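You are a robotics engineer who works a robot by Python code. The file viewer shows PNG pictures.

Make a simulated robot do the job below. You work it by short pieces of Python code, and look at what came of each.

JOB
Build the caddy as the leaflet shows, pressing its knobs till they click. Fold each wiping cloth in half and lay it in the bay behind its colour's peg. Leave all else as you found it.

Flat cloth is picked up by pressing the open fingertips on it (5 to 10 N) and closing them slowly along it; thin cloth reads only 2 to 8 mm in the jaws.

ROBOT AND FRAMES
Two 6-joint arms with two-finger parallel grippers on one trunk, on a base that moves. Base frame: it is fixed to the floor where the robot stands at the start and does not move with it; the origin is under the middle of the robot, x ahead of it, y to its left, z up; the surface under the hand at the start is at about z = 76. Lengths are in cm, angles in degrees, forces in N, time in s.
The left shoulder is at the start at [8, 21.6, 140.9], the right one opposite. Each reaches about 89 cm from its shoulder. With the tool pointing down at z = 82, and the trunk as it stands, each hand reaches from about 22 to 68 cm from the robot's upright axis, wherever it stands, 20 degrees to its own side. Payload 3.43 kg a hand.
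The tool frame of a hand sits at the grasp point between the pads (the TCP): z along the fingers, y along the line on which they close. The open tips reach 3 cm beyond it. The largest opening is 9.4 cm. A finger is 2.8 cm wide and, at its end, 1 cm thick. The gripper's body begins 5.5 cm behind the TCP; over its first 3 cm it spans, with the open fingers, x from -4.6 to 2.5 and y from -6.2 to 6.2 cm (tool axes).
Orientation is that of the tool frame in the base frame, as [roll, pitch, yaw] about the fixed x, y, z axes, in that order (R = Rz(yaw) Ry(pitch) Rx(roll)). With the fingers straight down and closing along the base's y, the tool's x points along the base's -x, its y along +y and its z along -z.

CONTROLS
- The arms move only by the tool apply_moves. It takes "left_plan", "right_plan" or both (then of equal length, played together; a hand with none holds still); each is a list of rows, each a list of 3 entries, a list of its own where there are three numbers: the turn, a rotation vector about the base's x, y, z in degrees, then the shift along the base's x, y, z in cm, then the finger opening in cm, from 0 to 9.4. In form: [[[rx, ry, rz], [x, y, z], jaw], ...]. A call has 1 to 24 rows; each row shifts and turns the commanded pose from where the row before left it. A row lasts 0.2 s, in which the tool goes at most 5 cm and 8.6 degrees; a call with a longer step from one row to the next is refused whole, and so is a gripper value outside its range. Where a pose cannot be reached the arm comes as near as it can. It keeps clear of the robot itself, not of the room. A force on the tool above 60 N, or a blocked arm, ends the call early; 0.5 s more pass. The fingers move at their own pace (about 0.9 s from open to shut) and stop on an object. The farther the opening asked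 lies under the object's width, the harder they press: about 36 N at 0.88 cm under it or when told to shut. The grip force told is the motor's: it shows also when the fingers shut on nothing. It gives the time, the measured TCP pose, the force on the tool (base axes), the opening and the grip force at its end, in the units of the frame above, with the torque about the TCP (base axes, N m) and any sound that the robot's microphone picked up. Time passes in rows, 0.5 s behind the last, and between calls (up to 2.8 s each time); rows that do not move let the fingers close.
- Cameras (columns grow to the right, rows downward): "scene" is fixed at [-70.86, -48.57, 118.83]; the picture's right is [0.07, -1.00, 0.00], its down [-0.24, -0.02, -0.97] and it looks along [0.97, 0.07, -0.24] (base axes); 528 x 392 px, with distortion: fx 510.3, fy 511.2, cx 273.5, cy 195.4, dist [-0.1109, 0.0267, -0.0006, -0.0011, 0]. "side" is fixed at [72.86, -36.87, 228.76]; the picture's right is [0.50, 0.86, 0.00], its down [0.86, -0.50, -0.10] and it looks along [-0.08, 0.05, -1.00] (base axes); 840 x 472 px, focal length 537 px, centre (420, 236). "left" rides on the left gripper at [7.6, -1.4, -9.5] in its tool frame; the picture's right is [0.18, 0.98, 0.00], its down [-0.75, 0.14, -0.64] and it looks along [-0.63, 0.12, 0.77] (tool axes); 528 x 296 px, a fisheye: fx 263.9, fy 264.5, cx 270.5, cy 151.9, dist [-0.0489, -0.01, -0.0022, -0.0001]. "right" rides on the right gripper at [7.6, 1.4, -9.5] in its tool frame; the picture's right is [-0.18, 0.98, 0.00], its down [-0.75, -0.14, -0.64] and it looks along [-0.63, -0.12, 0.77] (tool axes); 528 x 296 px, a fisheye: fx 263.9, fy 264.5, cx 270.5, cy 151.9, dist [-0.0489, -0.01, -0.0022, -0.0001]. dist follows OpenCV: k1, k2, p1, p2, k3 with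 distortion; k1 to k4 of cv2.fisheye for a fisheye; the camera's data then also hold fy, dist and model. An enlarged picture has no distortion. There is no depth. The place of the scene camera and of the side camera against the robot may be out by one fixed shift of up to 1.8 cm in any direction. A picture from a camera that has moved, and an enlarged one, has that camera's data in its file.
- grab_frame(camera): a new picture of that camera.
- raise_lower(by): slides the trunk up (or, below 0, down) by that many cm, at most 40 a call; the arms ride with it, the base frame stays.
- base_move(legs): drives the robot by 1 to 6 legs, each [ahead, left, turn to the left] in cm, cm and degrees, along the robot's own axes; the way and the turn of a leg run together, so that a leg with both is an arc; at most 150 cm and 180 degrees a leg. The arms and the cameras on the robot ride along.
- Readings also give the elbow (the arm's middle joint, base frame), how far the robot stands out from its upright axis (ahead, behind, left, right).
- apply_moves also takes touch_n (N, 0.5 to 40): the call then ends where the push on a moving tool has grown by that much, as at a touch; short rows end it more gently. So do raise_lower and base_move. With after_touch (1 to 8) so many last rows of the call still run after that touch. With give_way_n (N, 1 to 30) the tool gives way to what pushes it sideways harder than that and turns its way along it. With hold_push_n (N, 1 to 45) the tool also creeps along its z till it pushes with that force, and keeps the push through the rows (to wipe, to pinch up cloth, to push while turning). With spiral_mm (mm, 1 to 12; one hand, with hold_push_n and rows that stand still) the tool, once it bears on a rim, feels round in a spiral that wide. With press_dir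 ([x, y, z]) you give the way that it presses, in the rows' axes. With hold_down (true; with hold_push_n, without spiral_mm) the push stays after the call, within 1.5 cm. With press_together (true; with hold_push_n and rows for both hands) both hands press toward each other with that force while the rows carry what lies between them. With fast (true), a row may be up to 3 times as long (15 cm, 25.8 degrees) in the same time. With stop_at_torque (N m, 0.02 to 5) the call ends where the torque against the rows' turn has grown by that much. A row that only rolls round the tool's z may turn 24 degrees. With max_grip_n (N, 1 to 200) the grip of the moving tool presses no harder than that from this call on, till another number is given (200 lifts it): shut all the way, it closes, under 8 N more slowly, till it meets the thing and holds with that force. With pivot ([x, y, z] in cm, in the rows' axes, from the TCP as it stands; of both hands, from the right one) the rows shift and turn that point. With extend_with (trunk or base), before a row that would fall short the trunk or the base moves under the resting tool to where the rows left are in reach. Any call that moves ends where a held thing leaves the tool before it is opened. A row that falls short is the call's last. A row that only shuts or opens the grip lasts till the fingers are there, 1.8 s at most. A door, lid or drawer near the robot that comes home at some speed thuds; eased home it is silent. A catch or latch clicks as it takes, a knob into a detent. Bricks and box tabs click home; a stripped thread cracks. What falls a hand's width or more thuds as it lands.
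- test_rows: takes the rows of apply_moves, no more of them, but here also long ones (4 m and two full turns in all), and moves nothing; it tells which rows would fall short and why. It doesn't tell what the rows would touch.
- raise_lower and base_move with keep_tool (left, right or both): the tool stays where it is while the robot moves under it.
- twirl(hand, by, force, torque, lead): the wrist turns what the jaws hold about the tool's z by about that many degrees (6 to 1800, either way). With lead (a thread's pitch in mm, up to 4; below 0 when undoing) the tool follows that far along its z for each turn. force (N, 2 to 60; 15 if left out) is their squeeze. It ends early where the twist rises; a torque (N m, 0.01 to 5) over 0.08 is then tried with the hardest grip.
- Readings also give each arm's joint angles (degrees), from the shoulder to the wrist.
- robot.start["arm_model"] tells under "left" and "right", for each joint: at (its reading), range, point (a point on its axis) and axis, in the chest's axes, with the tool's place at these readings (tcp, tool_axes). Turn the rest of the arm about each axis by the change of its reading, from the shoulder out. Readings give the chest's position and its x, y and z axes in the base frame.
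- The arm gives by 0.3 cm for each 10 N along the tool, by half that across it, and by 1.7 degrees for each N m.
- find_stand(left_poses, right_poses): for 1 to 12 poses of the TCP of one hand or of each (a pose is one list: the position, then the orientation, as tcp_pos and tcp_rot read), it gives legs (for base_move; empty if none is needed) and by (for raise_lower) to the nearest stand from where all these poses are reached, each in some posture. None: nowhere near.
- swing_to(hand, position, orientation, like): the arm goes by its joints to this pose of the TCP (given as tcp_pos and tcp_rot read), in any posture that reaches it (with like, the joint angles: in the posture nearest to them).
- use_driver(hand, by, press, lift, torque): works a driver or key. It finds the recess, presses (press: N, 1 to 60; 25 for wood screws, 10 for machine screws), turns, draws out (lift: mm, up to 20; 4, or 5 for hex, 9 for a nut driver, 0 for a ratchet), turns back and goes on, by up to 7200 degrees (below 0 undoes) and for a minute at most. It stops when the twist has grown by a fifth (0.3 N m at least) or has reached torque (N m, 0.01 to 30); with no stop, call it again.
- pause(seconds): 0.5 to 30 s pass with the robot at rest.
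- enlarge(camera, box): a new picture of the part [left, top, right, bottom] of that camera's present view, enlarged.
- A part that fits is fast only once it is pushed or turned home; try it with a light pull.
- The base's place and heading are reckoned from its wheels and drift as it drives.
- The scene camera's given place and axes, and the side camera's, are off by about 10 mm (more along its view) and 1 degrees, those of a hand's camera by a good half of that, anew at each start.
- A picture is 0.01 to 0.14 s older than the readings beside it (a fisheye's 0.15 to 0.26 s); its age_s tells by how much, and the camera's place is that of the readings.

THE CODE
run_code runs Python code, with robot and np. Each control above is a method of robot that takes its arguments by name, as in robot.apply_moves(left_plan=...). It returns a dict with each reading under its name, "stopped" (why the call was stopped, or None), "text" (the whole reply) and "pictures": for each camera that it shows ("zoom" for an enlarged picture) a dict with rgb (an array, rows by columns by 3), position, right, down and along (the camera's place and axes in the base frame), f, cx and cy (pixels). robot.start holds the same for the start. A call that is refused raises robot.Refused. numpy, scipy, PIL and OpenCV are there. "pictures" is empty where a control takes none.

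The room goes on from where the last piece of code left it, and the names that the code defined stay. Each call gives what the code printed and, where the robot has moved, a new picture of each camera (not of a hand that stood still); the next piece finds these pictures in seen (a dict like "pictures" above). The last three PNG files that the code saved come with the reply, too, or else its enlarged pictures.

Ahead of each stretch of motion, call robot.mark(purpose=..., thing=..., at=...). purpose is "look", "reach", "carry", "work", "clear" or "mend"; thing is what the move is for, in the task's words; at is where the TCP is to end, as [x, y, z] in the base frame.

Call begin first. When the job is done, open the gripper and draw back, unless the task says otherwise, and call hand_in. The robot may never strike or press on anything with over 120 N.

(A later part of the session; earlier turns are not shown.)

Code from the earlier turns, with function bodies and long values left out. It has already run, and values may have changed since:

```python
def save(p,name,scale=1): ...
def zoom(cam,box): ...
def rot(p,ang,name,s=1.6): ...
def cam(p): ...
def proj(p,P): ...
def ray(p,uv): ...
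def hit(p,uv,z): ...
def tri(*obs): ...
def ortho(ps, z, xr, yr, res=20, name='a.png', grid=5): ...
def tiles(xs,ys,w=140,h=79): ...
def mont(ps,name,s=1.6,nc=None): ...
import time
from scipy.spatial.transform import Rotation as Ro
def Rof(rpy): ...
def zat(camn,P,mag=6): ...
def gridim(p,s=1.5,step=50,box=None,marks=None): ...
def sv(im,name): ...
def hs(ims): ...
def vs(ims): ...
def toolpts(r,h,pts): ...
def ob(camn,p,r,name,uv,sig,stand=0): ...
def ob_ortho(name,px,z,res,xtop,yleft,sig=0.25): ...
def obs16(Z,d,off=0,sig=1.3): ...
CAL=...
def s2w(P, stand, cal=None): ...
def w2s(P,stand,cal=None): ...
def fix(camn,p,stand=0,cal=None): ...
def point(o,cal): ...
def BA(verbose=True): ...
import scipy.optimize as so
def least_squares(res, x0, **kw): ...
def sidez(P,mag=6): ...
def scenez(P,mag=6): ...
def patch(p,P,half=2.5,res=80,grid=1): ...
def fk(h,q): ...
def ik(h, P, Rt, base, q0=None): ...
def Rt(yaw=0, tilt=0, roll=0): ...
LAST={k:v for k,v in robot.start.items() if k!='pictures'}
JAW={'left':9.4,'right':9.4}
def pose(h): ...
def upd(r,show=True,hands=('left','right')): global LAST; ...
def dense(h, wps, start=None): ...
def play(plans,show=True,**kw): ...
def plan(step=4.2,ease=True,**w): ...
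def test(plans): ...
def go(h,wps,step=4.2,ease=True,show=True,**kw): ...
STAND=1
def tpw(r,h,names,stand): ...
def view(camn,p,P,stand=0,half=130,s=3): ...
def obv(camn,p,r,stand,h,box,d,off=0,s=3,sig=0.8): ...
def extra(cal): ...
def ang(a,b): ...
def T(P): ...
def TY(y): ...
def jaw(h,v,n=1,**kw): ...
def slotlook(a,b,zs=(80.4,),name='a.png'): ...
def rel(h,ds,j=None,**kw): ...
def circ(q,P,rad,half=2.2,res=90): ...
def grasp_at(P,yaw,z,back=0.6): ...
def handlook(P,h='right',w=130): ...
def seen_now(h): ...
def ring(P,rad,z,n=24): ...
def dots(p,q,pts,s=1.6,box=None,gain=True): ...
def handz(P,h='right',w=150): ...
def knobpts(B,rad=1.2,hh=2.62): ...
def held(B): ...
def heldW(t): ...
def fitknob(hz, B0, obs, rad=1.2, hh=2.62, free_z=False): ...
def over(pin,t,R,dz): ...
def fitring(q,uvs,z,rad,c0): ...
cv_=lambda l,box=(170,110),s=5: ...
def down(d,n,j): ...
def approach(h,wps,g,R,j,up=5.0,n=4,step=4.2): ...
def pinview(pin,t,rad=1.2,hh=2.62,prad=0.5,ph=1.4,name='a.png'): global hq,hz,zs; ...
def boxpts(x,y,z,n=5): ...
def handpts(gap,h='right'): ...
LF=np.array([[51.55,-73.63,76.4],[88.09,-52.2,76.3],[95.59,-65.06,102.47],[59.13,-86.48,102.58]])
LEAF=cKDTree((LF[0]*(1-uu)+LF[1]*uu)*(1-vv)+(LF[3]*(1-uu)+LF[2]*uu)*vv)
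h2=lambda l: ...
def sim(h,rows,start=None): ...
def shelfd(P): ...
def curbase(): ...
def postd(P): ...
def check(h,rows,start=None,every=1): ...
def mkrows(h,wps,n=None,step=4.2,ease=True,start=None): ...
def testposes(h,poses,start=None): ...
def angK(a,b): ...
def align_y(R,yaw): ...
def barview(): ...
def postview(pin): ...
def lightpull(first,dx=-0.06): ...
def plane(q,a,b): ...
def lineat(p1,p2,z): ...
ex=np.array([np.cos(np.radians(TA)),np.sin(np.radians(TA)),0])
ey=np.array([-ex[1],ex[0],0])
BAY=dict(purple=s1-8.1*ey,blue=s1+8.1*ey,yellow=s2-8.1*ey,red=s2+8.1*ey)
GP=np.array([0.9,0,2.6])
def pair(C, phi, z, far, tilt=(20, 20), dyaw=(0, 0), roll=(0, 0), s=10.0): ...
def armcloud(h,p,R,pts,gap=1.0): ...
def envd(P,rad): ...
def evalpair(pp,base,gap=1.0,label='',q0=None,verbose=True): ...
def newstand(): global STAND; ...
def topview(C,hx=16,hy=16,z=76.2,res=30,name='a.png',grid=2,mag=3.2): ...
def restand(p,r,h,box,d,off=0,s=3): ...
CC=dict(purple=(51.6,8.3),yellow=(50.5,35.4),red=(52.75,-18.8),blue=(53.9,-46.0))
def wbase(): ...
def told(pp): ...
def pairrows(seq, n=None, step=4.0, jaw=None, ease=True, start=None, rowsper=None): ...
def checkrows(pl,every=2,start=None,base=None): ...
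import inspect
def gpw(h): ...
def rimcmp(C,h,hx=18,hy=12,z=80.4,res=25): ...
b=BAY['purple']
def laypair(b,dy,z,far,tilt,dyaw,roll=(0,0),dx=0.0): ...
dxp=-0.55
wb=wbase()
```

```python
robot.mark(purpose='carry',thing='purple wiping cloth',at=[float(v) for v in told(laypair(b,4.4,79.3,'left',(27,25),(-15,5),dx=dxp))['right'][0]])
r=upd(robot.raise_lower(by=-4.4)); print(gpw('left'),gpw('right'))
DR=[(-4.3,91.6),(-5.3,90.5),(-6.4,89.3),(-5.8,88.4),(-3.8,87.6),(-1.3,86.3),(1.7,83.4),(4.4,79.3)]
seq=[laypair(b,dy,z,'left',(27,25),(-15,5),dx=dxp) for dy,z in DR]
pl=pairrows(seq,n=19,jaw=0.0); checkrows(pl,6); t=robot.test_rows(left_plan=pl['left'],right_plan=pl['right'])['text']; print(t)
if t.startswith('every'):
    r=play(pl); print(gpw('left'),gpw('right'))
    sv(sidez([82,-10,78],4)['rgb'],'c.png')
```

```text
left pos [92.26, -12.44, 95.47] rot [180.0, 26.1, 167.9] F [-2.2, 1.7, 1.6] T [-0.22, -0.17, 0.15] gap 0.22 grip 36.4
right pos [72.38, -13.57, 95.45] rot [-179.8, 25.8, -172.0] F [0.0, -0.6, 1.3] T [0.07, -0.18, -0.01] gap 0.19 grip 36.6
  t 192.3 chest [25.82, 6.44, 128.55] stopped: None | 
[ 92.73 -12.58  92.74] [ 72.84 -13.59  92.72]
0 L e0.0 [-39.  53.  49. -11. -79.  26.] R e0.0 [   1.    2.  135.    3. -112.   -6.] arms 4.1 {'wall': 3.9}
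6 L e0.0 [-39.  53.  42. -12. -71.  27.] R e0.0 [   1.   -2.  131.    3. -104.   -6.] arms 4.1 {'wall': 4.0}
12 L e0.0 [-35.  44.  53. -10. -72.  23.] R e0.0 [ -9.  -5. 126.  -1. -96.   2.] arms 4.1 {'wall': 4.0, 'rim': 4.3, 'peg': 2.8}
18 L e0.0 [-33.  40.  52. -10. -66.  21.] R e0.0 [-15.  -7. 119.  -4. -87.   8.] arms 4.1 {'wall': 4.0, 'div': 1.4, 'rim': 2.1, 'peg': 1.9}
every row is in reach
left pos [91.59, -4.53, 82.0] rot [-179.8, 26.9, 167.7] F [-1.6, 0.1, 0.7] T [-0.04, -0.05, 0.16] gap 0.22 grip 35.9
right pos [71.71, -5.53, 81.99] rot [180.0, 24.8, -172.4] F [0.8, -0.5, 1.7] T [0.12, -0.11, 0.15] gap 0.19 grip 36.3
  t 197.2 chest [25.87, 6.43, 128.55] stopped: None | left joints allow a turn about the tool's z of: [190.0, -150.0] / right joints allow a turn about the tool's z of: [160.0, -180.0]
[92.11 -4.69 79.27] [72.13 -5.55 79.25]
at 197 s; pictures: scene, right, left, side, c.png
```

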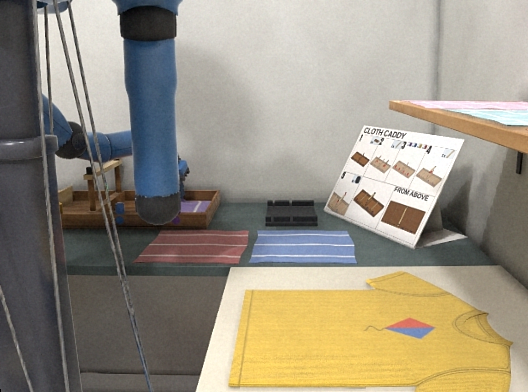

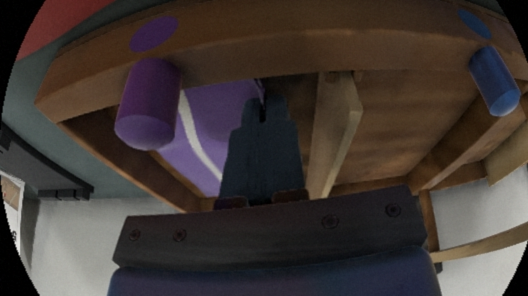

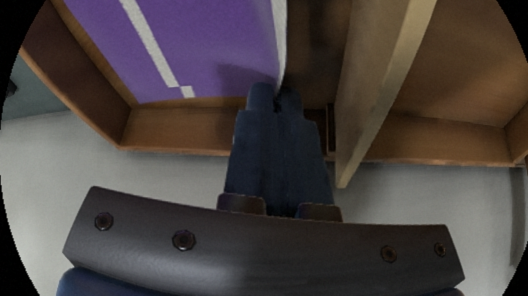

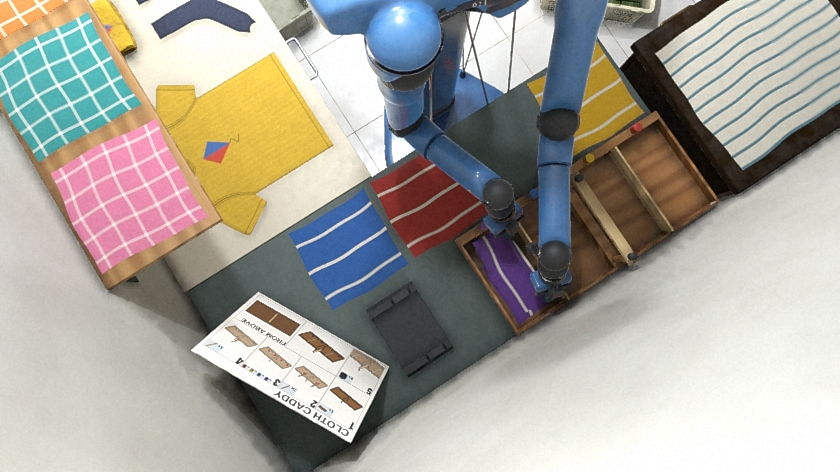

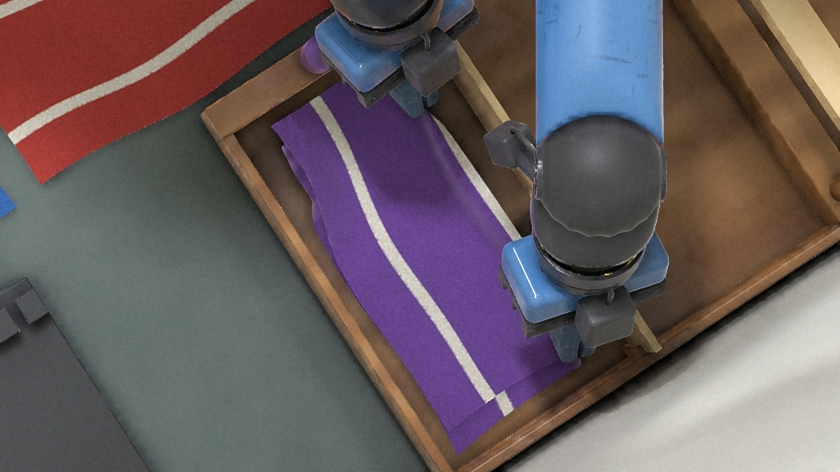

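```python
sv(ortho(fix('side',sidez([76,-12,77],6)),77.2,(67,85),(-20,-2),res=50,name=None,grid=2),'a.png')
sv(ortho(fix('side',sidez([83,-10,77],3.2)),77.2,(67,99),(-20,2),res=30,name=None,grid=2),'b.png')
sv(scenez([80,-12,79],6)['rgb'],'c.png')
```

```text
at 197 s; pictures: a.png, b.png, c.png
```

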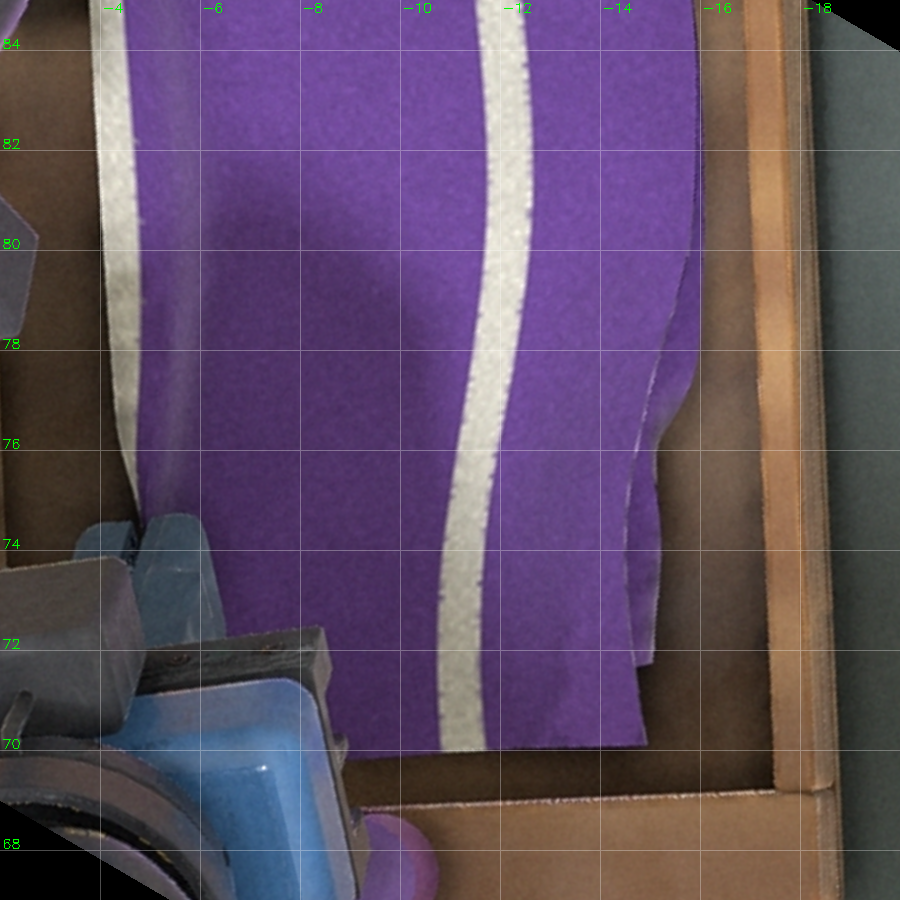

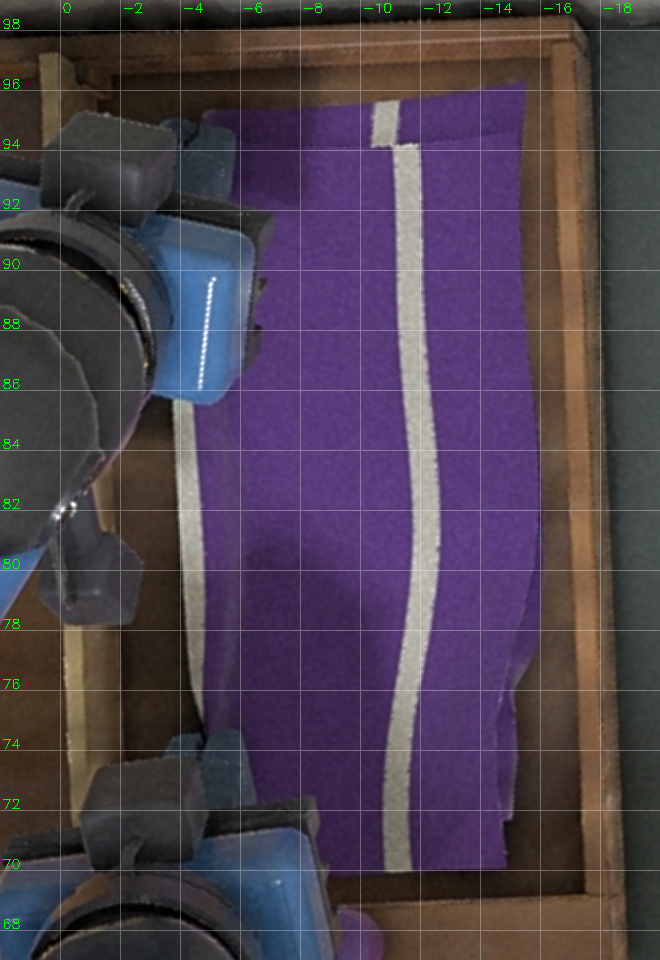

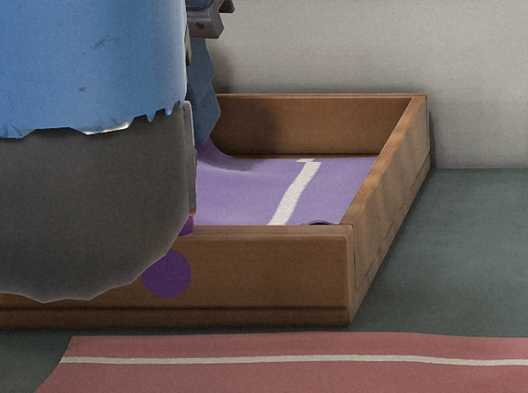

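```python
topview(CC['blue'],name='a.png')
```

```text
at 197 s; pictures: a.png
```

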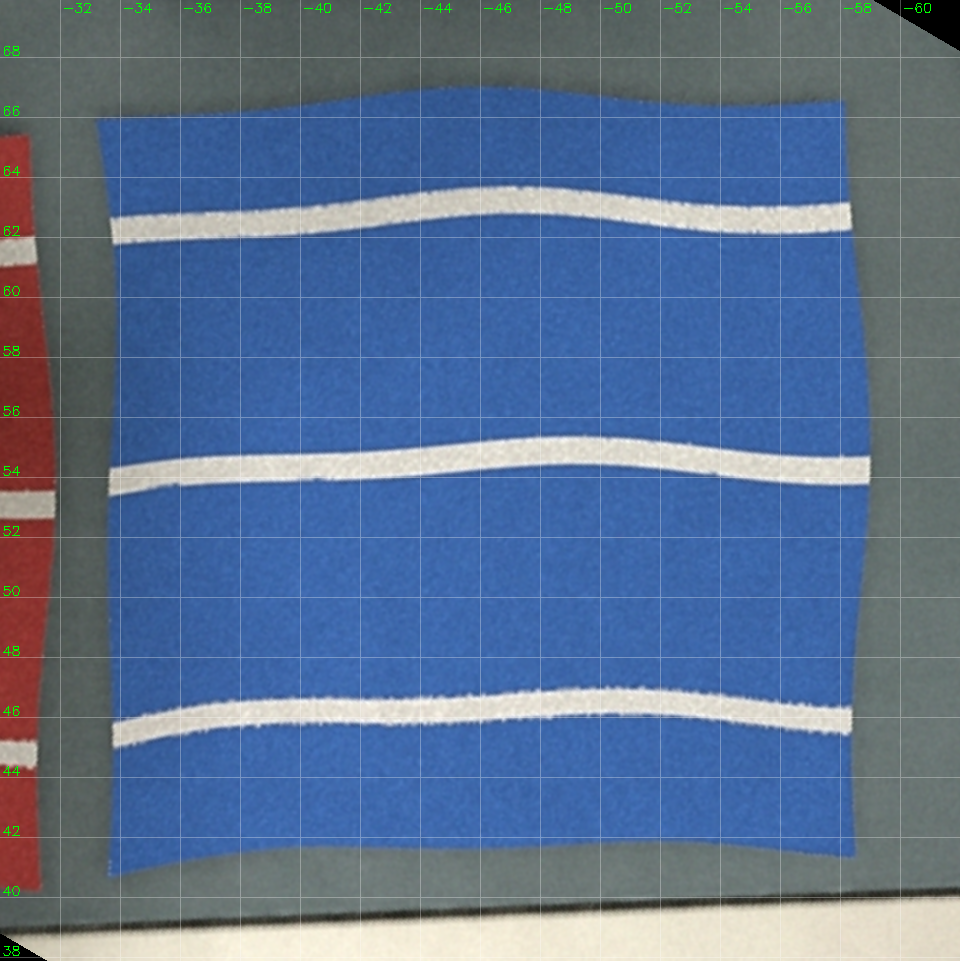

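```python
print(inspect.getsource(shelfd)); print(type(LEAF), LF)
envd0=envd
def envd(P,rad):
    E=envd0(P,rad)
    E['leaf']=(LEAF.query(P)[0]-rad).min()
    E['shelf']=(np.linalg.norm(np.maximum(np.maximum(np.array([-60,-120,108])-P,P-np.array([41,-63,114])),0),axis=1)-rad).min()
    return E
CC['blue']=(53.85,-46.1); phB=-89.1
def mv(pp,b0,b1):
    # the same poses against the robot, taken from base b0 to base b1
    Rz=Ro.from_euler('z',b1[2]-b0[2],degrees=True).as_matrix(); o0=np.array([b0[0],b0[1],b0[3]]); o1=np.array([b1[0],b1[1],b1[3]])
    return {h:(o1+Rz@(p-o0),Rz@R) for h,(p,R) in pp.items()}
cz=128.55
for bp in [(18,4,-25,cz),(20,4,-22,cz),(22,4,-18,cz),(23,4,-14,cz)]:
    print(bp)
    for z,ro in((76.75,0),(83,8),(90,18)):
        evalpair(pair(CC['blue'],phB,z,'right',(22,22),(0,0),(ro,ro)),bp,3.5,'  pick %.0f'%z)
bl=(25.5,2.5,0,cz); b=BAY['blue']
for dy,z,tl,ro in((3,97.3,(27,32),10),(5,91.5,(27,27),20),(6.2,89.3,(27,25),22),(0,85,(27,25),12),(-4.4,79.3,(27,25),3)):
    for sg in(1,-1): evalpair(laypair(b,dy,z,'right',tl,(15,-5),(sg*ro,sg*ro),dx=-0.2),bl,1.0,'lay %.1f %.1f %d'%(dy,z,sg*ro))
print(Rt(0,0,20)[:,2])
```

```text
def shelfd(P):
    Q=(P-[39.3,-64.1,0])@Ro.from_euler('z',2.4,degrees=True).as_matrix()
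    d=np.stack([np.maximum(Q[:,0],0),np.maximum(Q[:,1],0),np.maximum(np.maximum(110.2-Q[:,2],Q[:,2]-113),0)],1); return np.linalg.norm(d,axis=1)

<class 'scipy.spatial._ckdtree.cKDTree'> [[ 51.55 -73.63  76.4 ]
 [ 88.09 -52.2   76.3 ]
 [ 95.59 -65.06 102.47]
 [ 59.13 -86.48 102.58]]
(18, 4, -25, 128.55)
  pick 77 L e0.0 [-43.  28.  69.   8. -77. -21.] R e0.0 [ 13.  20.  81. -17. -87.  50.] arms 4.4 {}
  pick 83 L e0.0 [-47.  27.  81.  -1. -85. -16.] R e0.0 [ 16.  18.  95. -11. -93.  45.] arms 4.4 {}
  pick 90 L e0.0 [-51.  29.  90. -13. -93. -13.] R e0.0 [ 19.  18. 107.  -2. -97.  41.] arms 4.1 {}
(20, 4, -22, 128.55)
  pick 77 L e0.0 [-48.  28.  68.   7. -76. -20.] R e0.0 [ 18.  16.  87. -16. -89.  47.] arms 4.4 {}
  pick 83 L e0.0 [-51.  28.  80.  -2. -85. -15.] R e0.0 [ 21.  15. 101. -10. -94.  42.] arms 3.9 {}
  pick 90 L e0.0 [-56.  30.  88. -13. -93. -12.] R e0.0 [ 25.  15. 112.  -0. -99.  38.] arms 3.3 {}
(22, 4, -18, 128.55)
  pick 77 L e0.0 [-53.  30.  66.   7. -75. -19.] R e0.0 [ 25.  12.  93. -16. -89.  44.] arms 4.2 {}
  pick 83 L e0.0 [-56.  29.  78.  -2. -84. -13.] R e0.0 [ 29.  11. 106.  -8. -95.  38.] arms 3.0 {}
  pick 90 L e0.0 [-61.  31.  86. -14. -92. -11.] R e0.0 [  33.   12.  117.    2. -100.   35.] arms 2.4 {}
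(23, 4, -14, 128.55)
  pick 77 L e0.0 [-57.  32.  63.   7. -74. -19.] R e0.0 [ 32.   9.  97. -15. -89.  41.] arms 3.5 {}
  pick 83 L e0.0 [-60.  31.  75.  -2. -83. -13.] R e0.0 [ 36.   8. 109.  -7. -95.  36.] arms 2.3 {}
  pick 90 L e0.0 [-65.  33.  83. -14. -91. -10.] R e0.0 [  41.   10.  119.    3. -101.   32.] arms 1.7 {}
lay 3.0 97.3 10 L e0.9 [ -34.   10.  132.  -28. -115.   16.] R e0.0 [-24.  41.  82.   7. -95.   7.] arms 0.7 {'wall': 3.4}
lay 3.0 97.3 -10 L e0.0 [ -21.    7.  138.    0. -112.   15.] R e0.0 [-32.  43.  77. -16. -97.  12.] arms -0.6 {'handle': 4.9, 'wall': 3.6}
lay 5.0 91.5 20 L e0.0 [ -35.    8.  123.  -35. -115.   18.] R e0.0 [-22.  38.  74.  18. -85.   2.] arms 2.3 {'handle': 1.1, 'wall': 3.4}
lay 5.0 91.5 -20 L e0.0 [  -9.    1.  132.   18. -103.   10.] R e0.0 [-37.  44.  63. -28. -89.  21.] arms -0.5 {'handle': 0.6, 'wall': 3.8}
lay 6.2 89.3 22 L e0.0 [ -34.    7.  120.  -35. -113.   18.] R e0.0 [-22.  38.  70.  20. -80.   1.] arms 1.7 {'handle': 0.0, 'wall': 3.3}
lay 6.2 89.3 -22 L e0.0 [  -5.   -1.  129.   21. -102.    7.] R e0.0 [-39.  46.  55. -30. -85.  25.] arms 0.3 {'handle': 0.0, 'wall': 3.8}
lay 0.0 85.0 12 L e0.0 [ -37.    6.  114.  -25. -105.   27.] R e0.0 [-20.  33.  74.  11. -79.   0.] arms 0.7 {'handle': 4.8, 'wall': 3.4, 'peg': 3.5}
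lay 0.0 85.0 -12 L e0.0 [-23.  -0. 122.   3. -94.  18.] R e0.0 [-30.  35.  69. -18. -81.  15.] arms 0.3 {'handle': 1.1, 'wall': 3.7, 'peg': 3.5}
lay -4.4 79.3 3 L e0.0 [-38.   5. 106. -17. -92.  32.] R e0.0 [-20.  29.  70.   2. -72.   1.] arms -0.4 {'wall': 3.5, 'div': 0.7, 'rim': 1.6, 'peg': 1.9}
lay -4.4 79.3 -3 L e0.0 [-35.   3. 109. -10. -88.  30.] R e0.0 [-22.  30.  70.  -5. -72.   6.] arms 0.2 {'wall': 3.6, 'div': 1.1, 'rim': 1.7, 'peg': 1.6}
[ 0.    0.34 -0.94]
at 197 s; pictures: none, as the robot has not moved
```

```python
def score(pp,base,gap=1.0,q0=None):
    res,d,E=evalpair(pp,base,gap,'',q0,verbose=False)
    return res,d,E
def optpose(C,phi,z,far,base,x0,gap=1.0,want=3.5,wenv={'handle':1.6,'div':1.0,'rim':1.2,'peg':1.5,'wall':2.5,'chest':3,'leaf':3,'shelf':4},lam=0.002,free=(0,1,2,3,4,5),verbose=True,label=''):
    x0=np.array(x0,float); fr=list(free); q0=[None]
    def mk(v):
        x=x0.copy(); x[fr]=v; return pair(C,phi,z,far,x[0:2],x[2:4],x[4:6]),x
    def f(v):
        pp,x=mk(v); res,d,E=score(pp,base,gap,q0[0])
        if q0[0] is None: q0[0]={h:res[h][0] for h in res}
        r=[max(0,want-d)]+[1.5*max(0,w-E[k]) for k,w in wenv.items()]
        for h in res:
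            q=res[h][0]; r+=[3*res[h][1],0.3*max(0,-q[5]-112),0.3*max(0,q[3]-144),0.3*max(0,-q[0]-53),0.2*max(0,25-q[3])]
        return np.r_[r,np.sqrt(lam)*(x-x0)]
    s=so.least_squares(f,x0[fr],diff_step=None,x_scale=5,jac=lambda v:np.stack([(f(v+0.7*e)-f(v-0.7*e))/1.4 for e in np.eye(len(v))],1),max_nfev=10)
    pp,x=mk(s.x)
    if verbose: evalpair(pp,base,gap,label+' '+str(x.round(0)))
    return pp,x
t0=time.time()
for bl in [(25.5,2.5,0,cz),(24,3,12,cz),(24,3,-10,cz)]:
    print(bl)
    for dy,z,x0 in((3,97.3,(27,30,15,-10,10,0)),(6.0,89.3,(27,27,15,-10,20,15)),(0,85,(27,25,15,-10,12,5)),(-4.4,79.3,(27,25,15,-10,4,0))):
        optpose((b+ey*dy-ex*0.2)[:2],2.4,z,'right',bl,x0,label='%.1f %.1f'%(dy,z))
print(time.time()-t0)
```

```text
(25.5, 2.5, 0, 128.55)
3.0 97.3 [ 27.  34.  15. -10.  10.  -1.] L e0.0 [ -26.    7.  138.  -10. -112.   11.] R e0.0 [-24.  41.  82.   7. -95.   6.] arms 3.5 {'handle': 5.0, 'wall': 3.4}
6.0 89.3 [ 27.  27.  15. -10.  20.  15.] L e0.0 [ -30.    3.  126.  -25. -108.   14.] R e0.0 [-23.  38.  71.  18. -81.   2.] arms 4.4 {'handle': 0.0, 'wall': 3.4}
0.0 85.0 [ 27.  25.  15. -10.  13.   5.] L e0.0 [ -32.    3.  119.  -15. -100.   20.] R e0.0 [-20.  33.  73.  12. -79.  -0.] arms 3.5 {'handle': 3.1, 'wall': 3.4, 'peg': 3.4}
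-4.4 79.3 [ 25.  27.  14. -12.   1.  -6.] L e0.0 [-32.  -0. 111.  -4. -83.  20.] R e0.0 [-21.  31.  68.  -1. -74.   4.] arms 3.5 {'wall': 3.5, 'div': 0.9, 'rim': 1.6, 'peg': 1.5}
(24, 3, 12, 128.55)
3.0 97.3 [ 27.  30.  16. -11.  13.  -2.] L e0.0 [ -35.   17.  124.   -6. -112.   10.] R e0.0 [ -9.  36.  92.  12. -99.   4.] arms 3.5 {'handle': 5.0, 'wall': 3.4}
6.0 89.3 [ 27.  27.  15. -10.  20.  15.] L e0.0 [ -40.   12.  114.  -24. -104.   13.] R e0.0 [ -9.  32.  82.  19. -86.   2.] arms 3.5 {'handle': 0.0, 'wall': 3.4}
0.0 85.0 [ 28.  26.  16. -11.  15.   2.] L e0.0 [-40.  11. 108. -11. -96.  17.] R e0.0 [ -5.  27.  83.  16. -83.  -4.] arms 3.5 {'handle': 2.7, 'wall': 3.4, 'peg': 3.4}
-4.4 79.3 [ 19.  28.  15. -13.   3.  -5.] L e0.0 [-41.   9.  99.  -4. -81.  17.] R e0.0 [ -6.  29.  73.   3. -83.  -0.] arms 3.4 {'wall': 3.1, 'div': 0.9, 'rim': 1.5, 'peg': 1.5}
(24, 3, -10, 128.55)
3.0 97.3 [ 27.  34.  15. -10.  10.  -1.] L e0.0 [ -15.    3.  142.   -9. -112.   11.] R e0.0 [-32.  50.  65.   8. -87.   4.] arms 3.9 {'handle': 5.0, 'wall': 3.4}
6.0 89.3 [ 27.  27.  15. -10.  20.  15.] L e0.0 [ -20.   -0.  130.  -25. -108.   14.] R e0.0 [-31.  49.  51.  19. -72.  -2.] arms 3.6 {'handle': 0.0, 'wall': 3.4}
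0.0 85.0 [ 27.  25.  15. -10.  12.   4.] L e0.0 [ -22.   -0.  123.  -14. -101.   20.] R e0.0 [-29.  43.  55.  13. -71.  -3.] arms 3.5 {'handle': 3.1, 'wall': 3.4, 'peg': 3.4}
-4.4 79.3 [ 24.  27.  14. -12.   2.  -5.] L e0.0 [-22.  -4. 115.  -5. -84.  20.] R e0.0 [-29.  44.  46.   0. -66.   2.] arms 3.5 {'wall': 3.5, 'div': 0.9, 'rim': 1.6, 'peg': 1.5}
20.275078773498535
at 197 s; pictures: none, as the robot has not moved
```

```python
def leg(b0,b1):
    th=np.radians(b1[2]-b0[2]); d=Ro.from_euler('z',-b0[2],degrees=True).as_matrix()[:2,:2]@(np.array(b1[:2])-np.array(b0[:2]))
    V=np.eye(2) if abs(th)<1e-4 else np.array([[np.sin(th)/th,-(1-np.cos(th))/th],[(1-np.cos(th))/th,np.sin(th)/th]])
    a=np.linalg.solve(V,d); return [float(a[0]),float(a[1]),float(np.degrees(th))]
def along(b0,L,f):
    th=np.radians(L[2])*f; V=np.eye(2) if abs(th)<1e-4 else np.array([[np.sin(th)/th,-(1-np.cos(th))/th],[(1-np.cos(th))/th,np.sin(th)/th]])
    d=Ro.from_euler('z',b0[2],degrees=True).as_matrix()[:2,:2]@V@(np.array(L[:2])*f); return (b0[0]+d[0],b0[1]+d[1],b0[2]+L[2]*f,b0[3])
def checkdrive(pp,b0,b1,gap=1.0):
    L=leg(b0,b1)
    for f in(0,.25,.5,.75,1): bb=along(b0,L,f); evalpair(mv(pp,b0,bb),bb,gap,'drive %s'%np.round(bb[:3],1))
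    return L
def nowpp():
    Rz=Ro.from_euler('z',CAL['stand'][STAND][2],degrees=True).as_matrix()
    return {h:(s2w(pose(h)[0],STAND),Rz@pose(h)[1]) for h in('left','right')}
wb=wbase(); bpB=(18.5,4,-24.5,wb[3]); OP=3.6
HOV=mv(pair(CC['blue'],phB,87,'right',(22,22),(0,0),(10,10)),bpB,wb); H_=told(HOV); print({h:H_[h][0].round(1) for h in H_})
pL,RL=pose('left'); pR,RR_=pose('right')
wl=[(pL+[-0.3,0,3],RL,1.7),(pL+[-2,-1,7.5],RL,1.9),(T([84,-9,91]),Rt(-38,25,4),2.8),(H_['left'][0],H_['left'][1],OP)]
wr=[(pR+[-0.3,0,3],RR_,1.7),(pR+[-1.2,-2.5,8],RR_,1.9),(T([72,-22,91.5]),Rt(-25,24,4),2.8),(H_['right'][0],H_['right'][1],OP)]
JAW0=dict(JAW); JAW['left']=JAW['right']=1.7
pl=plan(step=3.6,left=wl,right=wr); JAW.update(JAW0); print(len(pl['left']),[round(r[2],1) for r in pl['left']])
checkrows(pl,1); print(test(pl)); LB=checkdrive(HOV,wb,bpB,OP); print(LB)
```

```text
{'right': array([ 83.1, -33. ,  89.7]), 'left': array([ 74.3, -15. ,  89.7])}
14 [1.7, 1.8, 1.9, 2.0, 2.2, 2.4, 2.6, 2.8, 2.9, 3.1, 3.3, 3.4, 3.5, 3.6]
0 L e0.0 [-33.  39.  56.  -9. -70.  21.] R e0.0 [-16.  -6. 122.  -4. -92.   8.] arms 4.3 {'wall': 4.0, 'div': 0.7, 'rim': 2.4, 'peg': 2.1}
1 L e0.0 [-33.  38.  63.  -9. -76.  20.] R e0.0 [-14.  -5. 128.  -3. -99.   6.] arms 3.8 {'wall': 4.5, 'div': 1.7, 'rim': 4.7, 'peg': 2.7}
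2 L e0.0 [-34.  38.  68.  -9. -81.  21.] R e0.0 [ -10.   -4.  132.   -2. -103.    4.] arms 4.4 {'div': 3.9, 'peg': 3.8}
3 L e0.0 [-35.  37.  71.  -9. -83.  17.] R e0.0 [  -7.   -4.  133.   -2. -104.    7.] arms 4.1 {'div': 4.9, 'peg': 4.4}
4 L e0.0 [-36.  36.  74.  -7. -84.  13.] R e0.0 [  -1.   -3.  133.   -2. -105.    9.] arms 5.9 {}
5 L e0.0 [-36.  35.  76.  -6. -86.   8.] R e0.0 [   4.   -2.  133.   -2. -106.   10.] arms 7.6 {}
6 L e0.0 [-37.  34.  78.  -5. -87.   4.] R e0.0 [   8.   -1.  132.   -2. -106.   13.] arms 8.6 {}
7 L e0.0 [-38.  34.  80.  -4. -88.   0.] R e0.0 [  11.    1.  130.   -3. -106.   16.] arms 9.1 {}
8 L e0.0 [-40.  33.  81.  -4. -89.  -3.] R e0.0 [  14.    3.  127.   -4. -105.   20.] arms 8.6 {}
9 L e0.0 [-41.  32.  83.  -3. -90.  -7.] R e0.0 [  15.    6.  122.   -5. -104.   24.] arms 7.2 {}
10 L e0.0 [-43.  31.  84.  -3. -90. -10.] R e0.0 [  17.   10.  117.   -6. -103.   30.] arms 5.1 {}
11 L e0.0 [-46.  30.  85.  -4. -91. -12.] R e0.0 [  17.   14.  110.   -7. -101.   36.] arms 3.4 {}
12 L e0.0 [-48.  29.  86.  -4. -91. -14.] R e0.0 [ 17.  17. 105.  -8. -99.  40.] arms 3.5 {}
13 L e0.0 [-49.  29.  86.  -4. -91. -15.] R e0.0 [ 17.  19. 102.  -9. -98.  42.] arms 3.8 {}
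every row is in reach
drive [26.   6.4  0.6] L e0.0 [-49.  29.  86.  -4. -91. -15.] R e0.0 [ 17.  19. 102.  -9. -98.  42.] arms 3.8 {}
drive [24.3  5.5 -5.7] L e0.0 [-49.  29.  86.  -4. -91. -15.] R e0.0 [ 17.  19. 102.  -9. -98.  42.] arms 3.8 {}
drive [ 22.4   4.8 -12. ] L e0.0 [-49.  29.  86.  -4. -91. -15.] R e0.0 [ 17.  19. 102.  -9. -98.  42.] arms 3.8 {}
drive [ 20.5   4.3 -18.2] L e0.0 [-49.  29.  86.  -4. -91. -15.] R e0.0 [ 17.  19. 102.  -9. -98.  42.] arms 3.8 {}
drive [ 18.5   4.  -24.5] L e0.0 [-49.  29.  86.  -4. -91. -15.] R e0.0 [ 17.  19. 102.  -9. -98.  42.] arms 3.8 {}
[-6.923571604945826, -3.9714284530594344, -25.066250509783607]
at 197 s; pictures: scene, side
```

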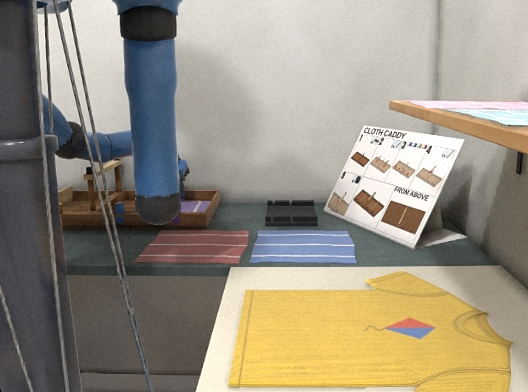

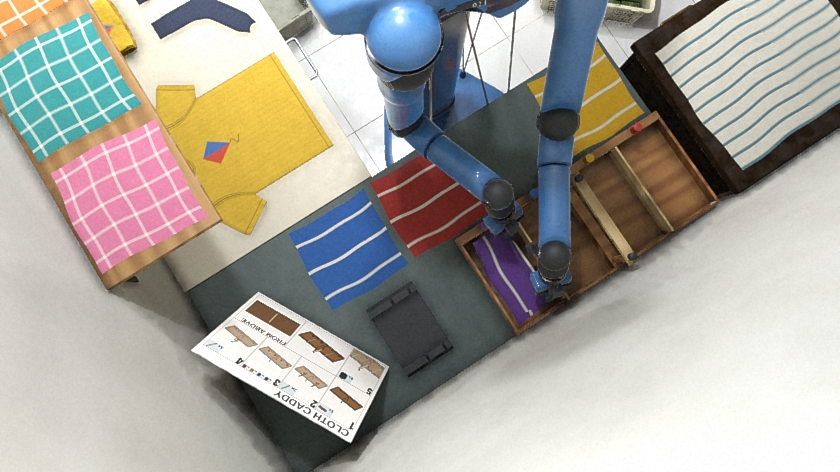

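```python
robot.mark(purpose='clear',thing='purple wiping cloth',at=[float(v) for v in H_['right'][0]])
pl2={h:[[[0,0,0],[0,0,0],1.7]]+pl[h] for h in pl}
r=play(pl2)
sv(ortho(fix('side',sidez([83,-10,77],3.2)),77.2,(67,99),(-20,2),res=30,name=None,grid=2),'b.png')
sv(scenez([80,-12,79],6)['rgb'],'c.png')
```

```text
left pos [74.27, -15.11, 89.74] rot [169.7, 21.9, 115.9] F [1.2, 3.1, 2.0] T [-0.29, 0.44, -0.1] gap 3.7 grip 0.0
right pos [83.0, -32.95, 89.71] rot [169.9, 22.3, 116.0] F [-0.4, 0.6, -0.1] T [0.03, -0.11, -0.17] gap 3.59 grip 0.0
  t 201.3 chest [25.85, 6.43, 128.55] stopped: None | left joints allow a turn about the tool's z of: [150.0, -90.0] / right joints allow a turn about the tool's z of: [130.0, -210.0]
at 201 s; pictures: scene, right, left, side, b.png, c.png
```

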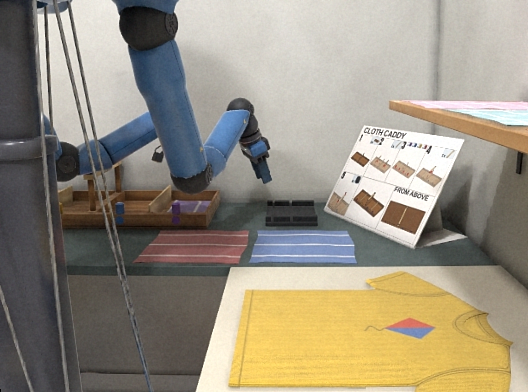

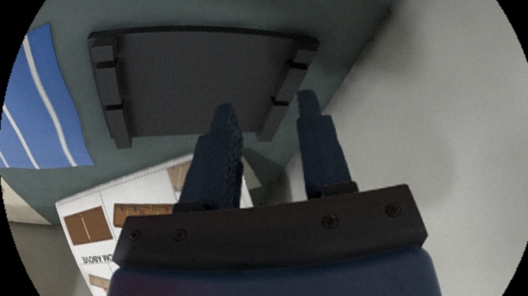

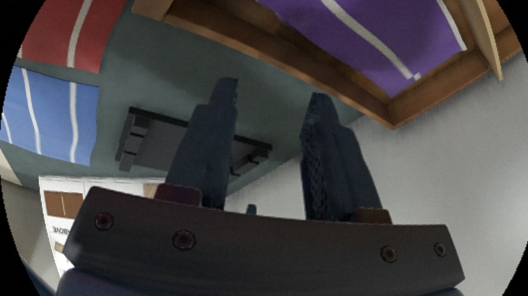

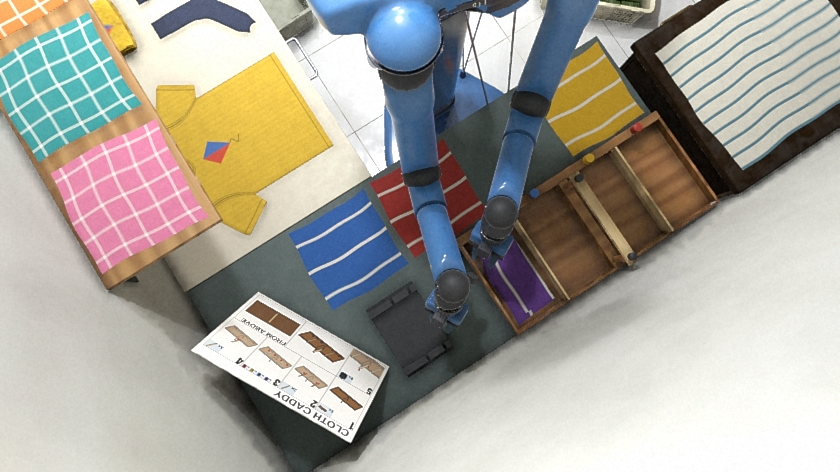

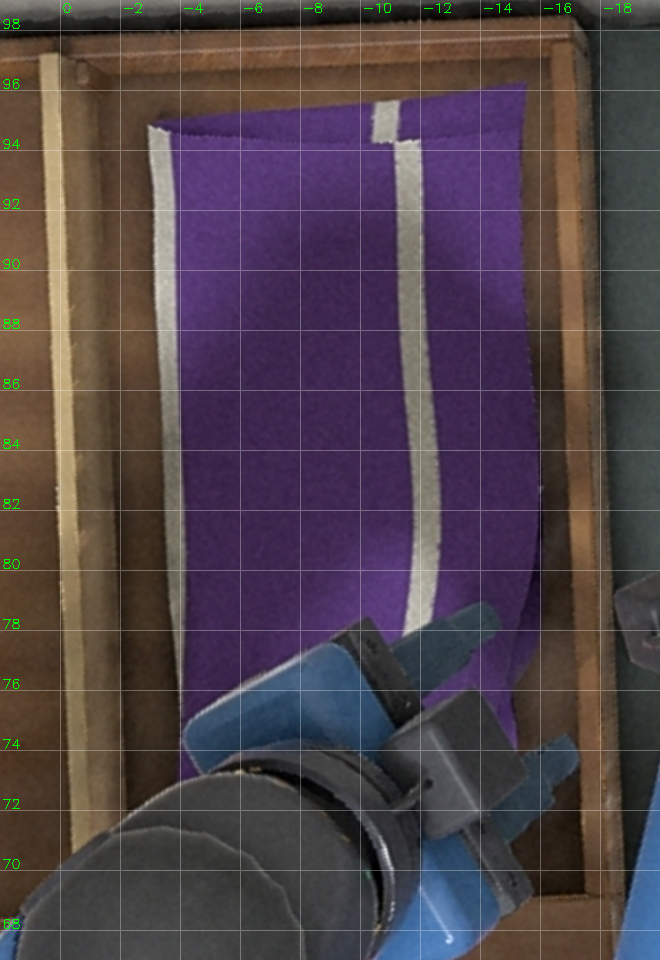

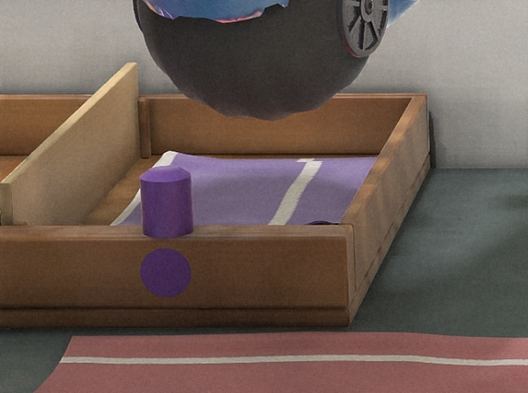

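```python
wb=wbase(); LB=leg(wb,bpB)
robot.mark(purpose='reach',thing='blue wiping cloth',at=[54.0,-56.0,79.4])
r=upd(robot.base_move(legs=[LB])); newstand(); print(wbase(),gpw('left'),gpw('right'))
def clothcmp(C,res=22,z=76.2):
    ims=[ortho(fix('side',sidez([C[0],C[1],z],3.2)),z,(C[0]-16,C[0]+16),(C[1]-15,C[1]+15),res=res,name=None,grid=2)]
    for h in('left','right'):
        p=dict(seen_now(h)); p['rgb']=np.clip(255*(p['rgb']/255.)**0.7,0,255).astype(np.uint8)
        ims.append(ortho(fix(h,p,STAND),z,(C[0]-16,C[0]+16),(C[1]-15,C[1]+15),res=res,name=None,grid=2))
    return ims
sv(hs(clothcmp(CC['blue'])),'a.png')
sv(ortho(fix('side',sidez([83,-10,77],3.2)),77.2,(67,99),(-20,2),res=30,name=None,grid=2),'b.png')
```

```text
left pos [52.97, -36.17, 89.67] rot [169.8, 21.9, 90.4] F [-0.1, 1.0, 2.6] T [-0.1, 0.08, 0.05] gap 3.7 grip 0.0
right pos [53.07, -56.01, 89.67] rot [170.0, 22.3, 90.4] F [-0.3, -0.5, 1.2] T [0.0, -0.19, -0.11] gap 3.59 grip 0.2
  t 203.2 chest [18.64, 4.21, 128.54] stopped: None | 
(np.float64(18.803652948447947), np.float64(4.2181385116824845), np.float64(-25.063280927912757), 128.54) [ 53.55 -36.32  86.96] [ 53.62 -56.18  86.96]
at 203 s; pictures: scene, right, left, side, a.png, b.png
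```

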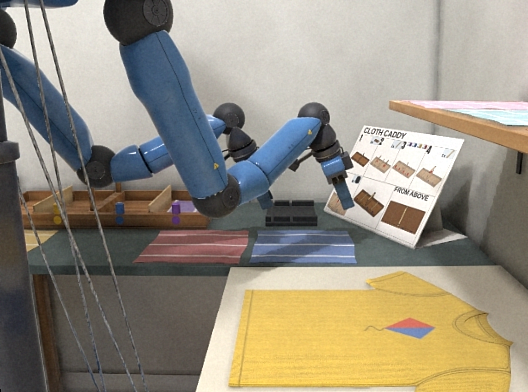

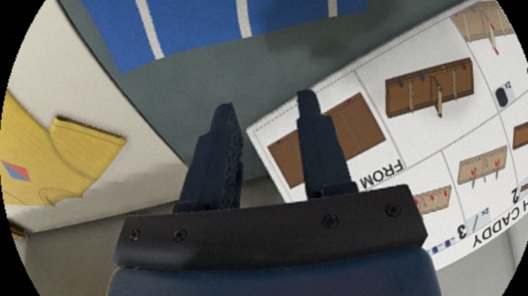

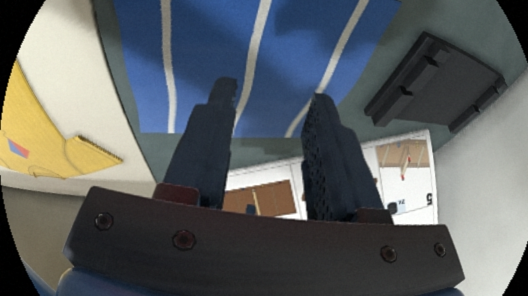

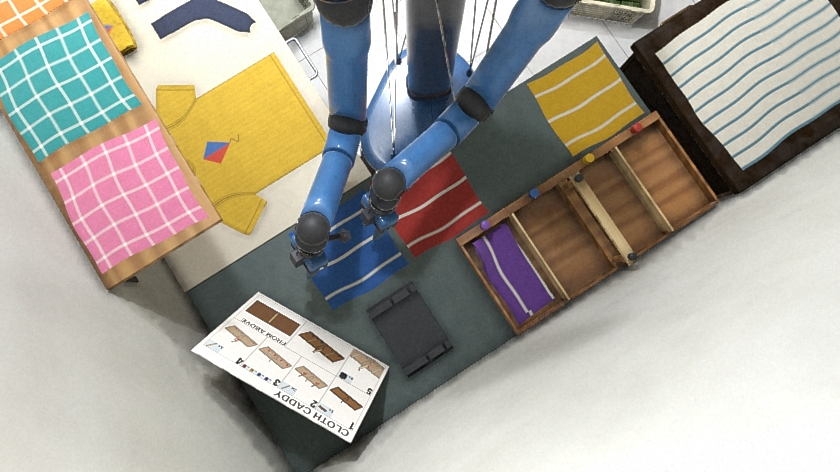

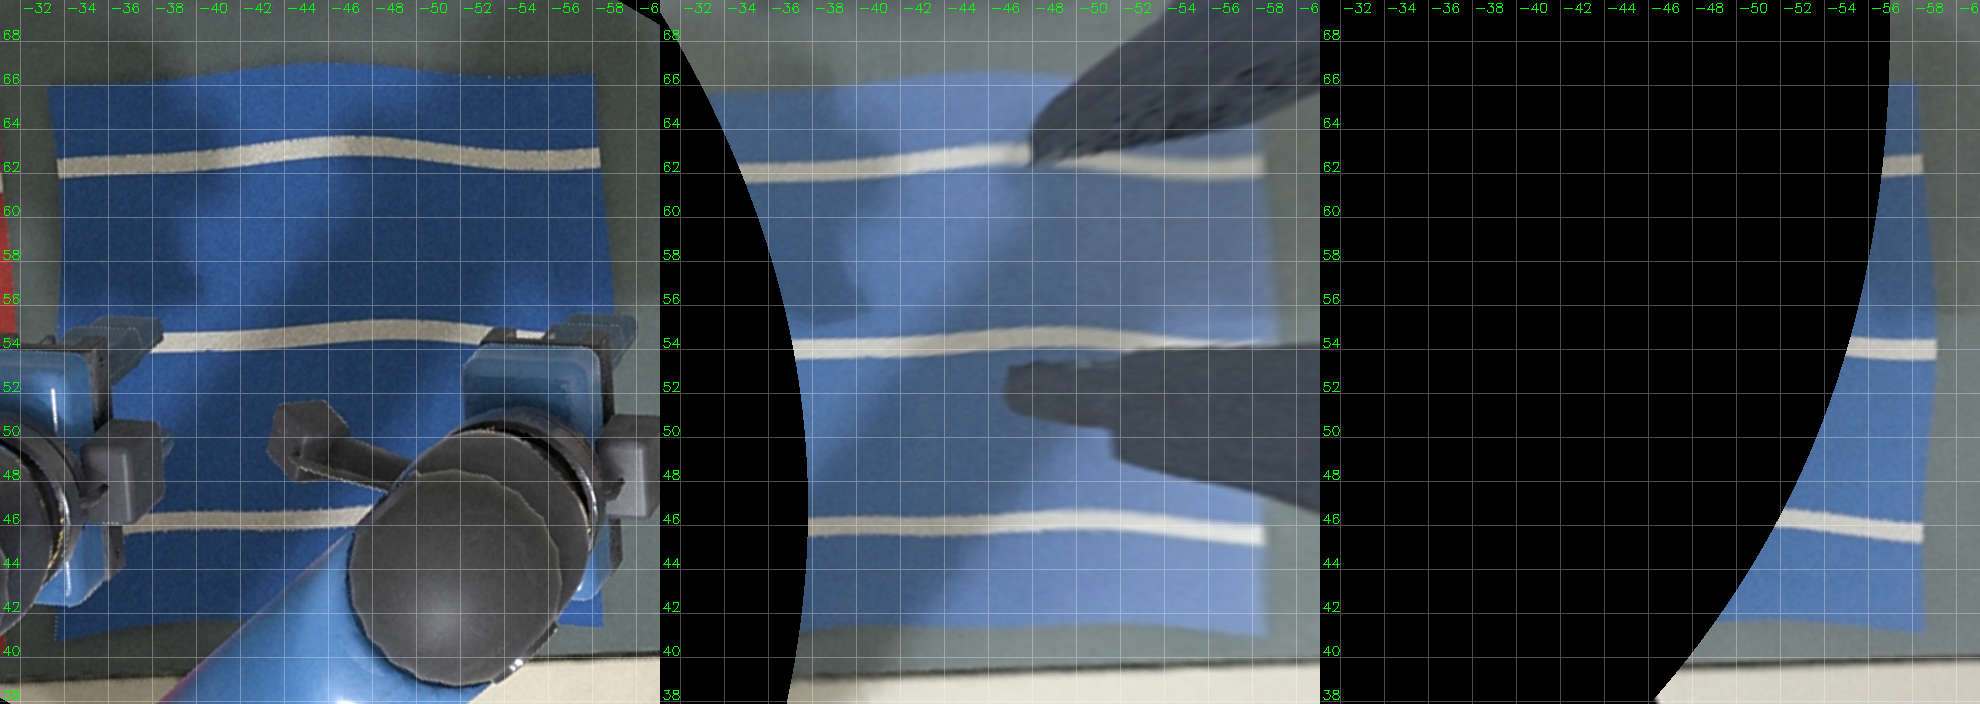

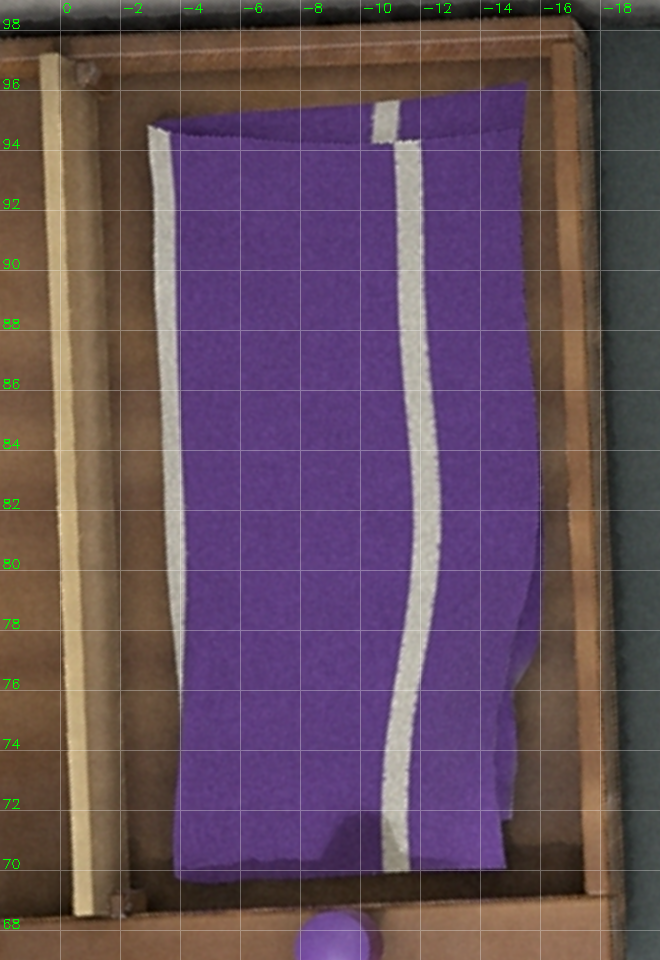

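```python
CAL['stand'][STAND][:2]+=[0.28,0.12]
def setdown(C,phi,far,tl,name,via=None,op=4.3,dyaw=(0,0)):
    seq=(via or [])+[pair(C,phi,77.15,far,tl,dyaw)]
    pl=pairrows(seq,step=2.8,jaw=op); checkrows(pl,3); t=robot.test_rows(left_plan=pl['left'],right_plan=pl['right'])['text']; print(t)
    if not t.startswith('every'): return
    robot.mark(purpose='reach',thing=name+' wiping cloth',at=[float(v) for v in told(pair(C,phi,76.7,far,tl,dyaw))['right'][0]])
    r=play(pl)
    if r['stopped']: return
    rows=[[[0,0,0],[0,0,-d],op] for d in (0.35,0.2,0,0,0)]
    r=play({'left':rows,'right':rows},hold_push_n=9.5,press_dir=[0,0,-1]); print(gpw('left'),gpw('right'))
setdown(CC['blue'],phB,'right',(22,22),'blue',via=[pair(CC['blue'],phB,80,'right',(22,22),(0,0),(1.5,1.5))])
```

```text
0 L e0.0 [-48.  28.  84.  -2. -89. -15.] R e0.0 [ 17.  18.  99. -11. -96.  43.] arms 3.8 {}
3 L e0.0 [-45.  28.  72.   7. -79. -19.] R e0.0 [ 14.  19.  85. -16. -89.  48.] arms 4.4 {}
4 L e0.0 [-45.  28.  70.   7. -77. -20.] R e0.0 [ 14.  19.  83. -17. -88.  49.] arms 4.4 {}
every row is in reach
left pos [53.09, -36.06, 79.92] rot [179.7, 22.1, 90.8] F [1.0, 1.1, 3.1] T [0.13, 0.25, 0.18] gap 4.32 grip 0.0
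right pos [53.64, -56.13, 79.89] rot [180.0, 21.9, 90.8] F [-1.4, -0.6, 0.8] T [0.0, -0.29, 0.16] gap 4.29 grip 0.2
  t 205.2 chest [18.41, 4.14, 128.55] stopped: None | left joints allow a turn about the tool's z of: [150.0, -110.0] / right joints allow a turn about the tool's z of: [120.0, -220.0]
left pos [53.08, -36.05, 79.41] rot [179.7, 22.3, 90.8] F [1.7, 0.9, 10.1] T [0.1, 0.33, 0.18] gap 4.29 grip 0.0
right pos [53.57, -56.14, 79.4] rot [179.9, 22.2, 90.8] F [-3.0, -0.9, 10.9] T [0.06, -0.24, 0.11] gap 4.29 grip 0.2
  t 206.4 chest [18.27, 4.32, 128.56] stopped: None | left joints allow a turn about the tool's z of: [150.0, -190.0] / right joints allow a turn about the tool's z of: [120.0, -220.0]
[ 53.49 -36.11  76.66] [ 53.95 -56.2   76.65]
at 206 s; pictures: scene, right, left, side
```

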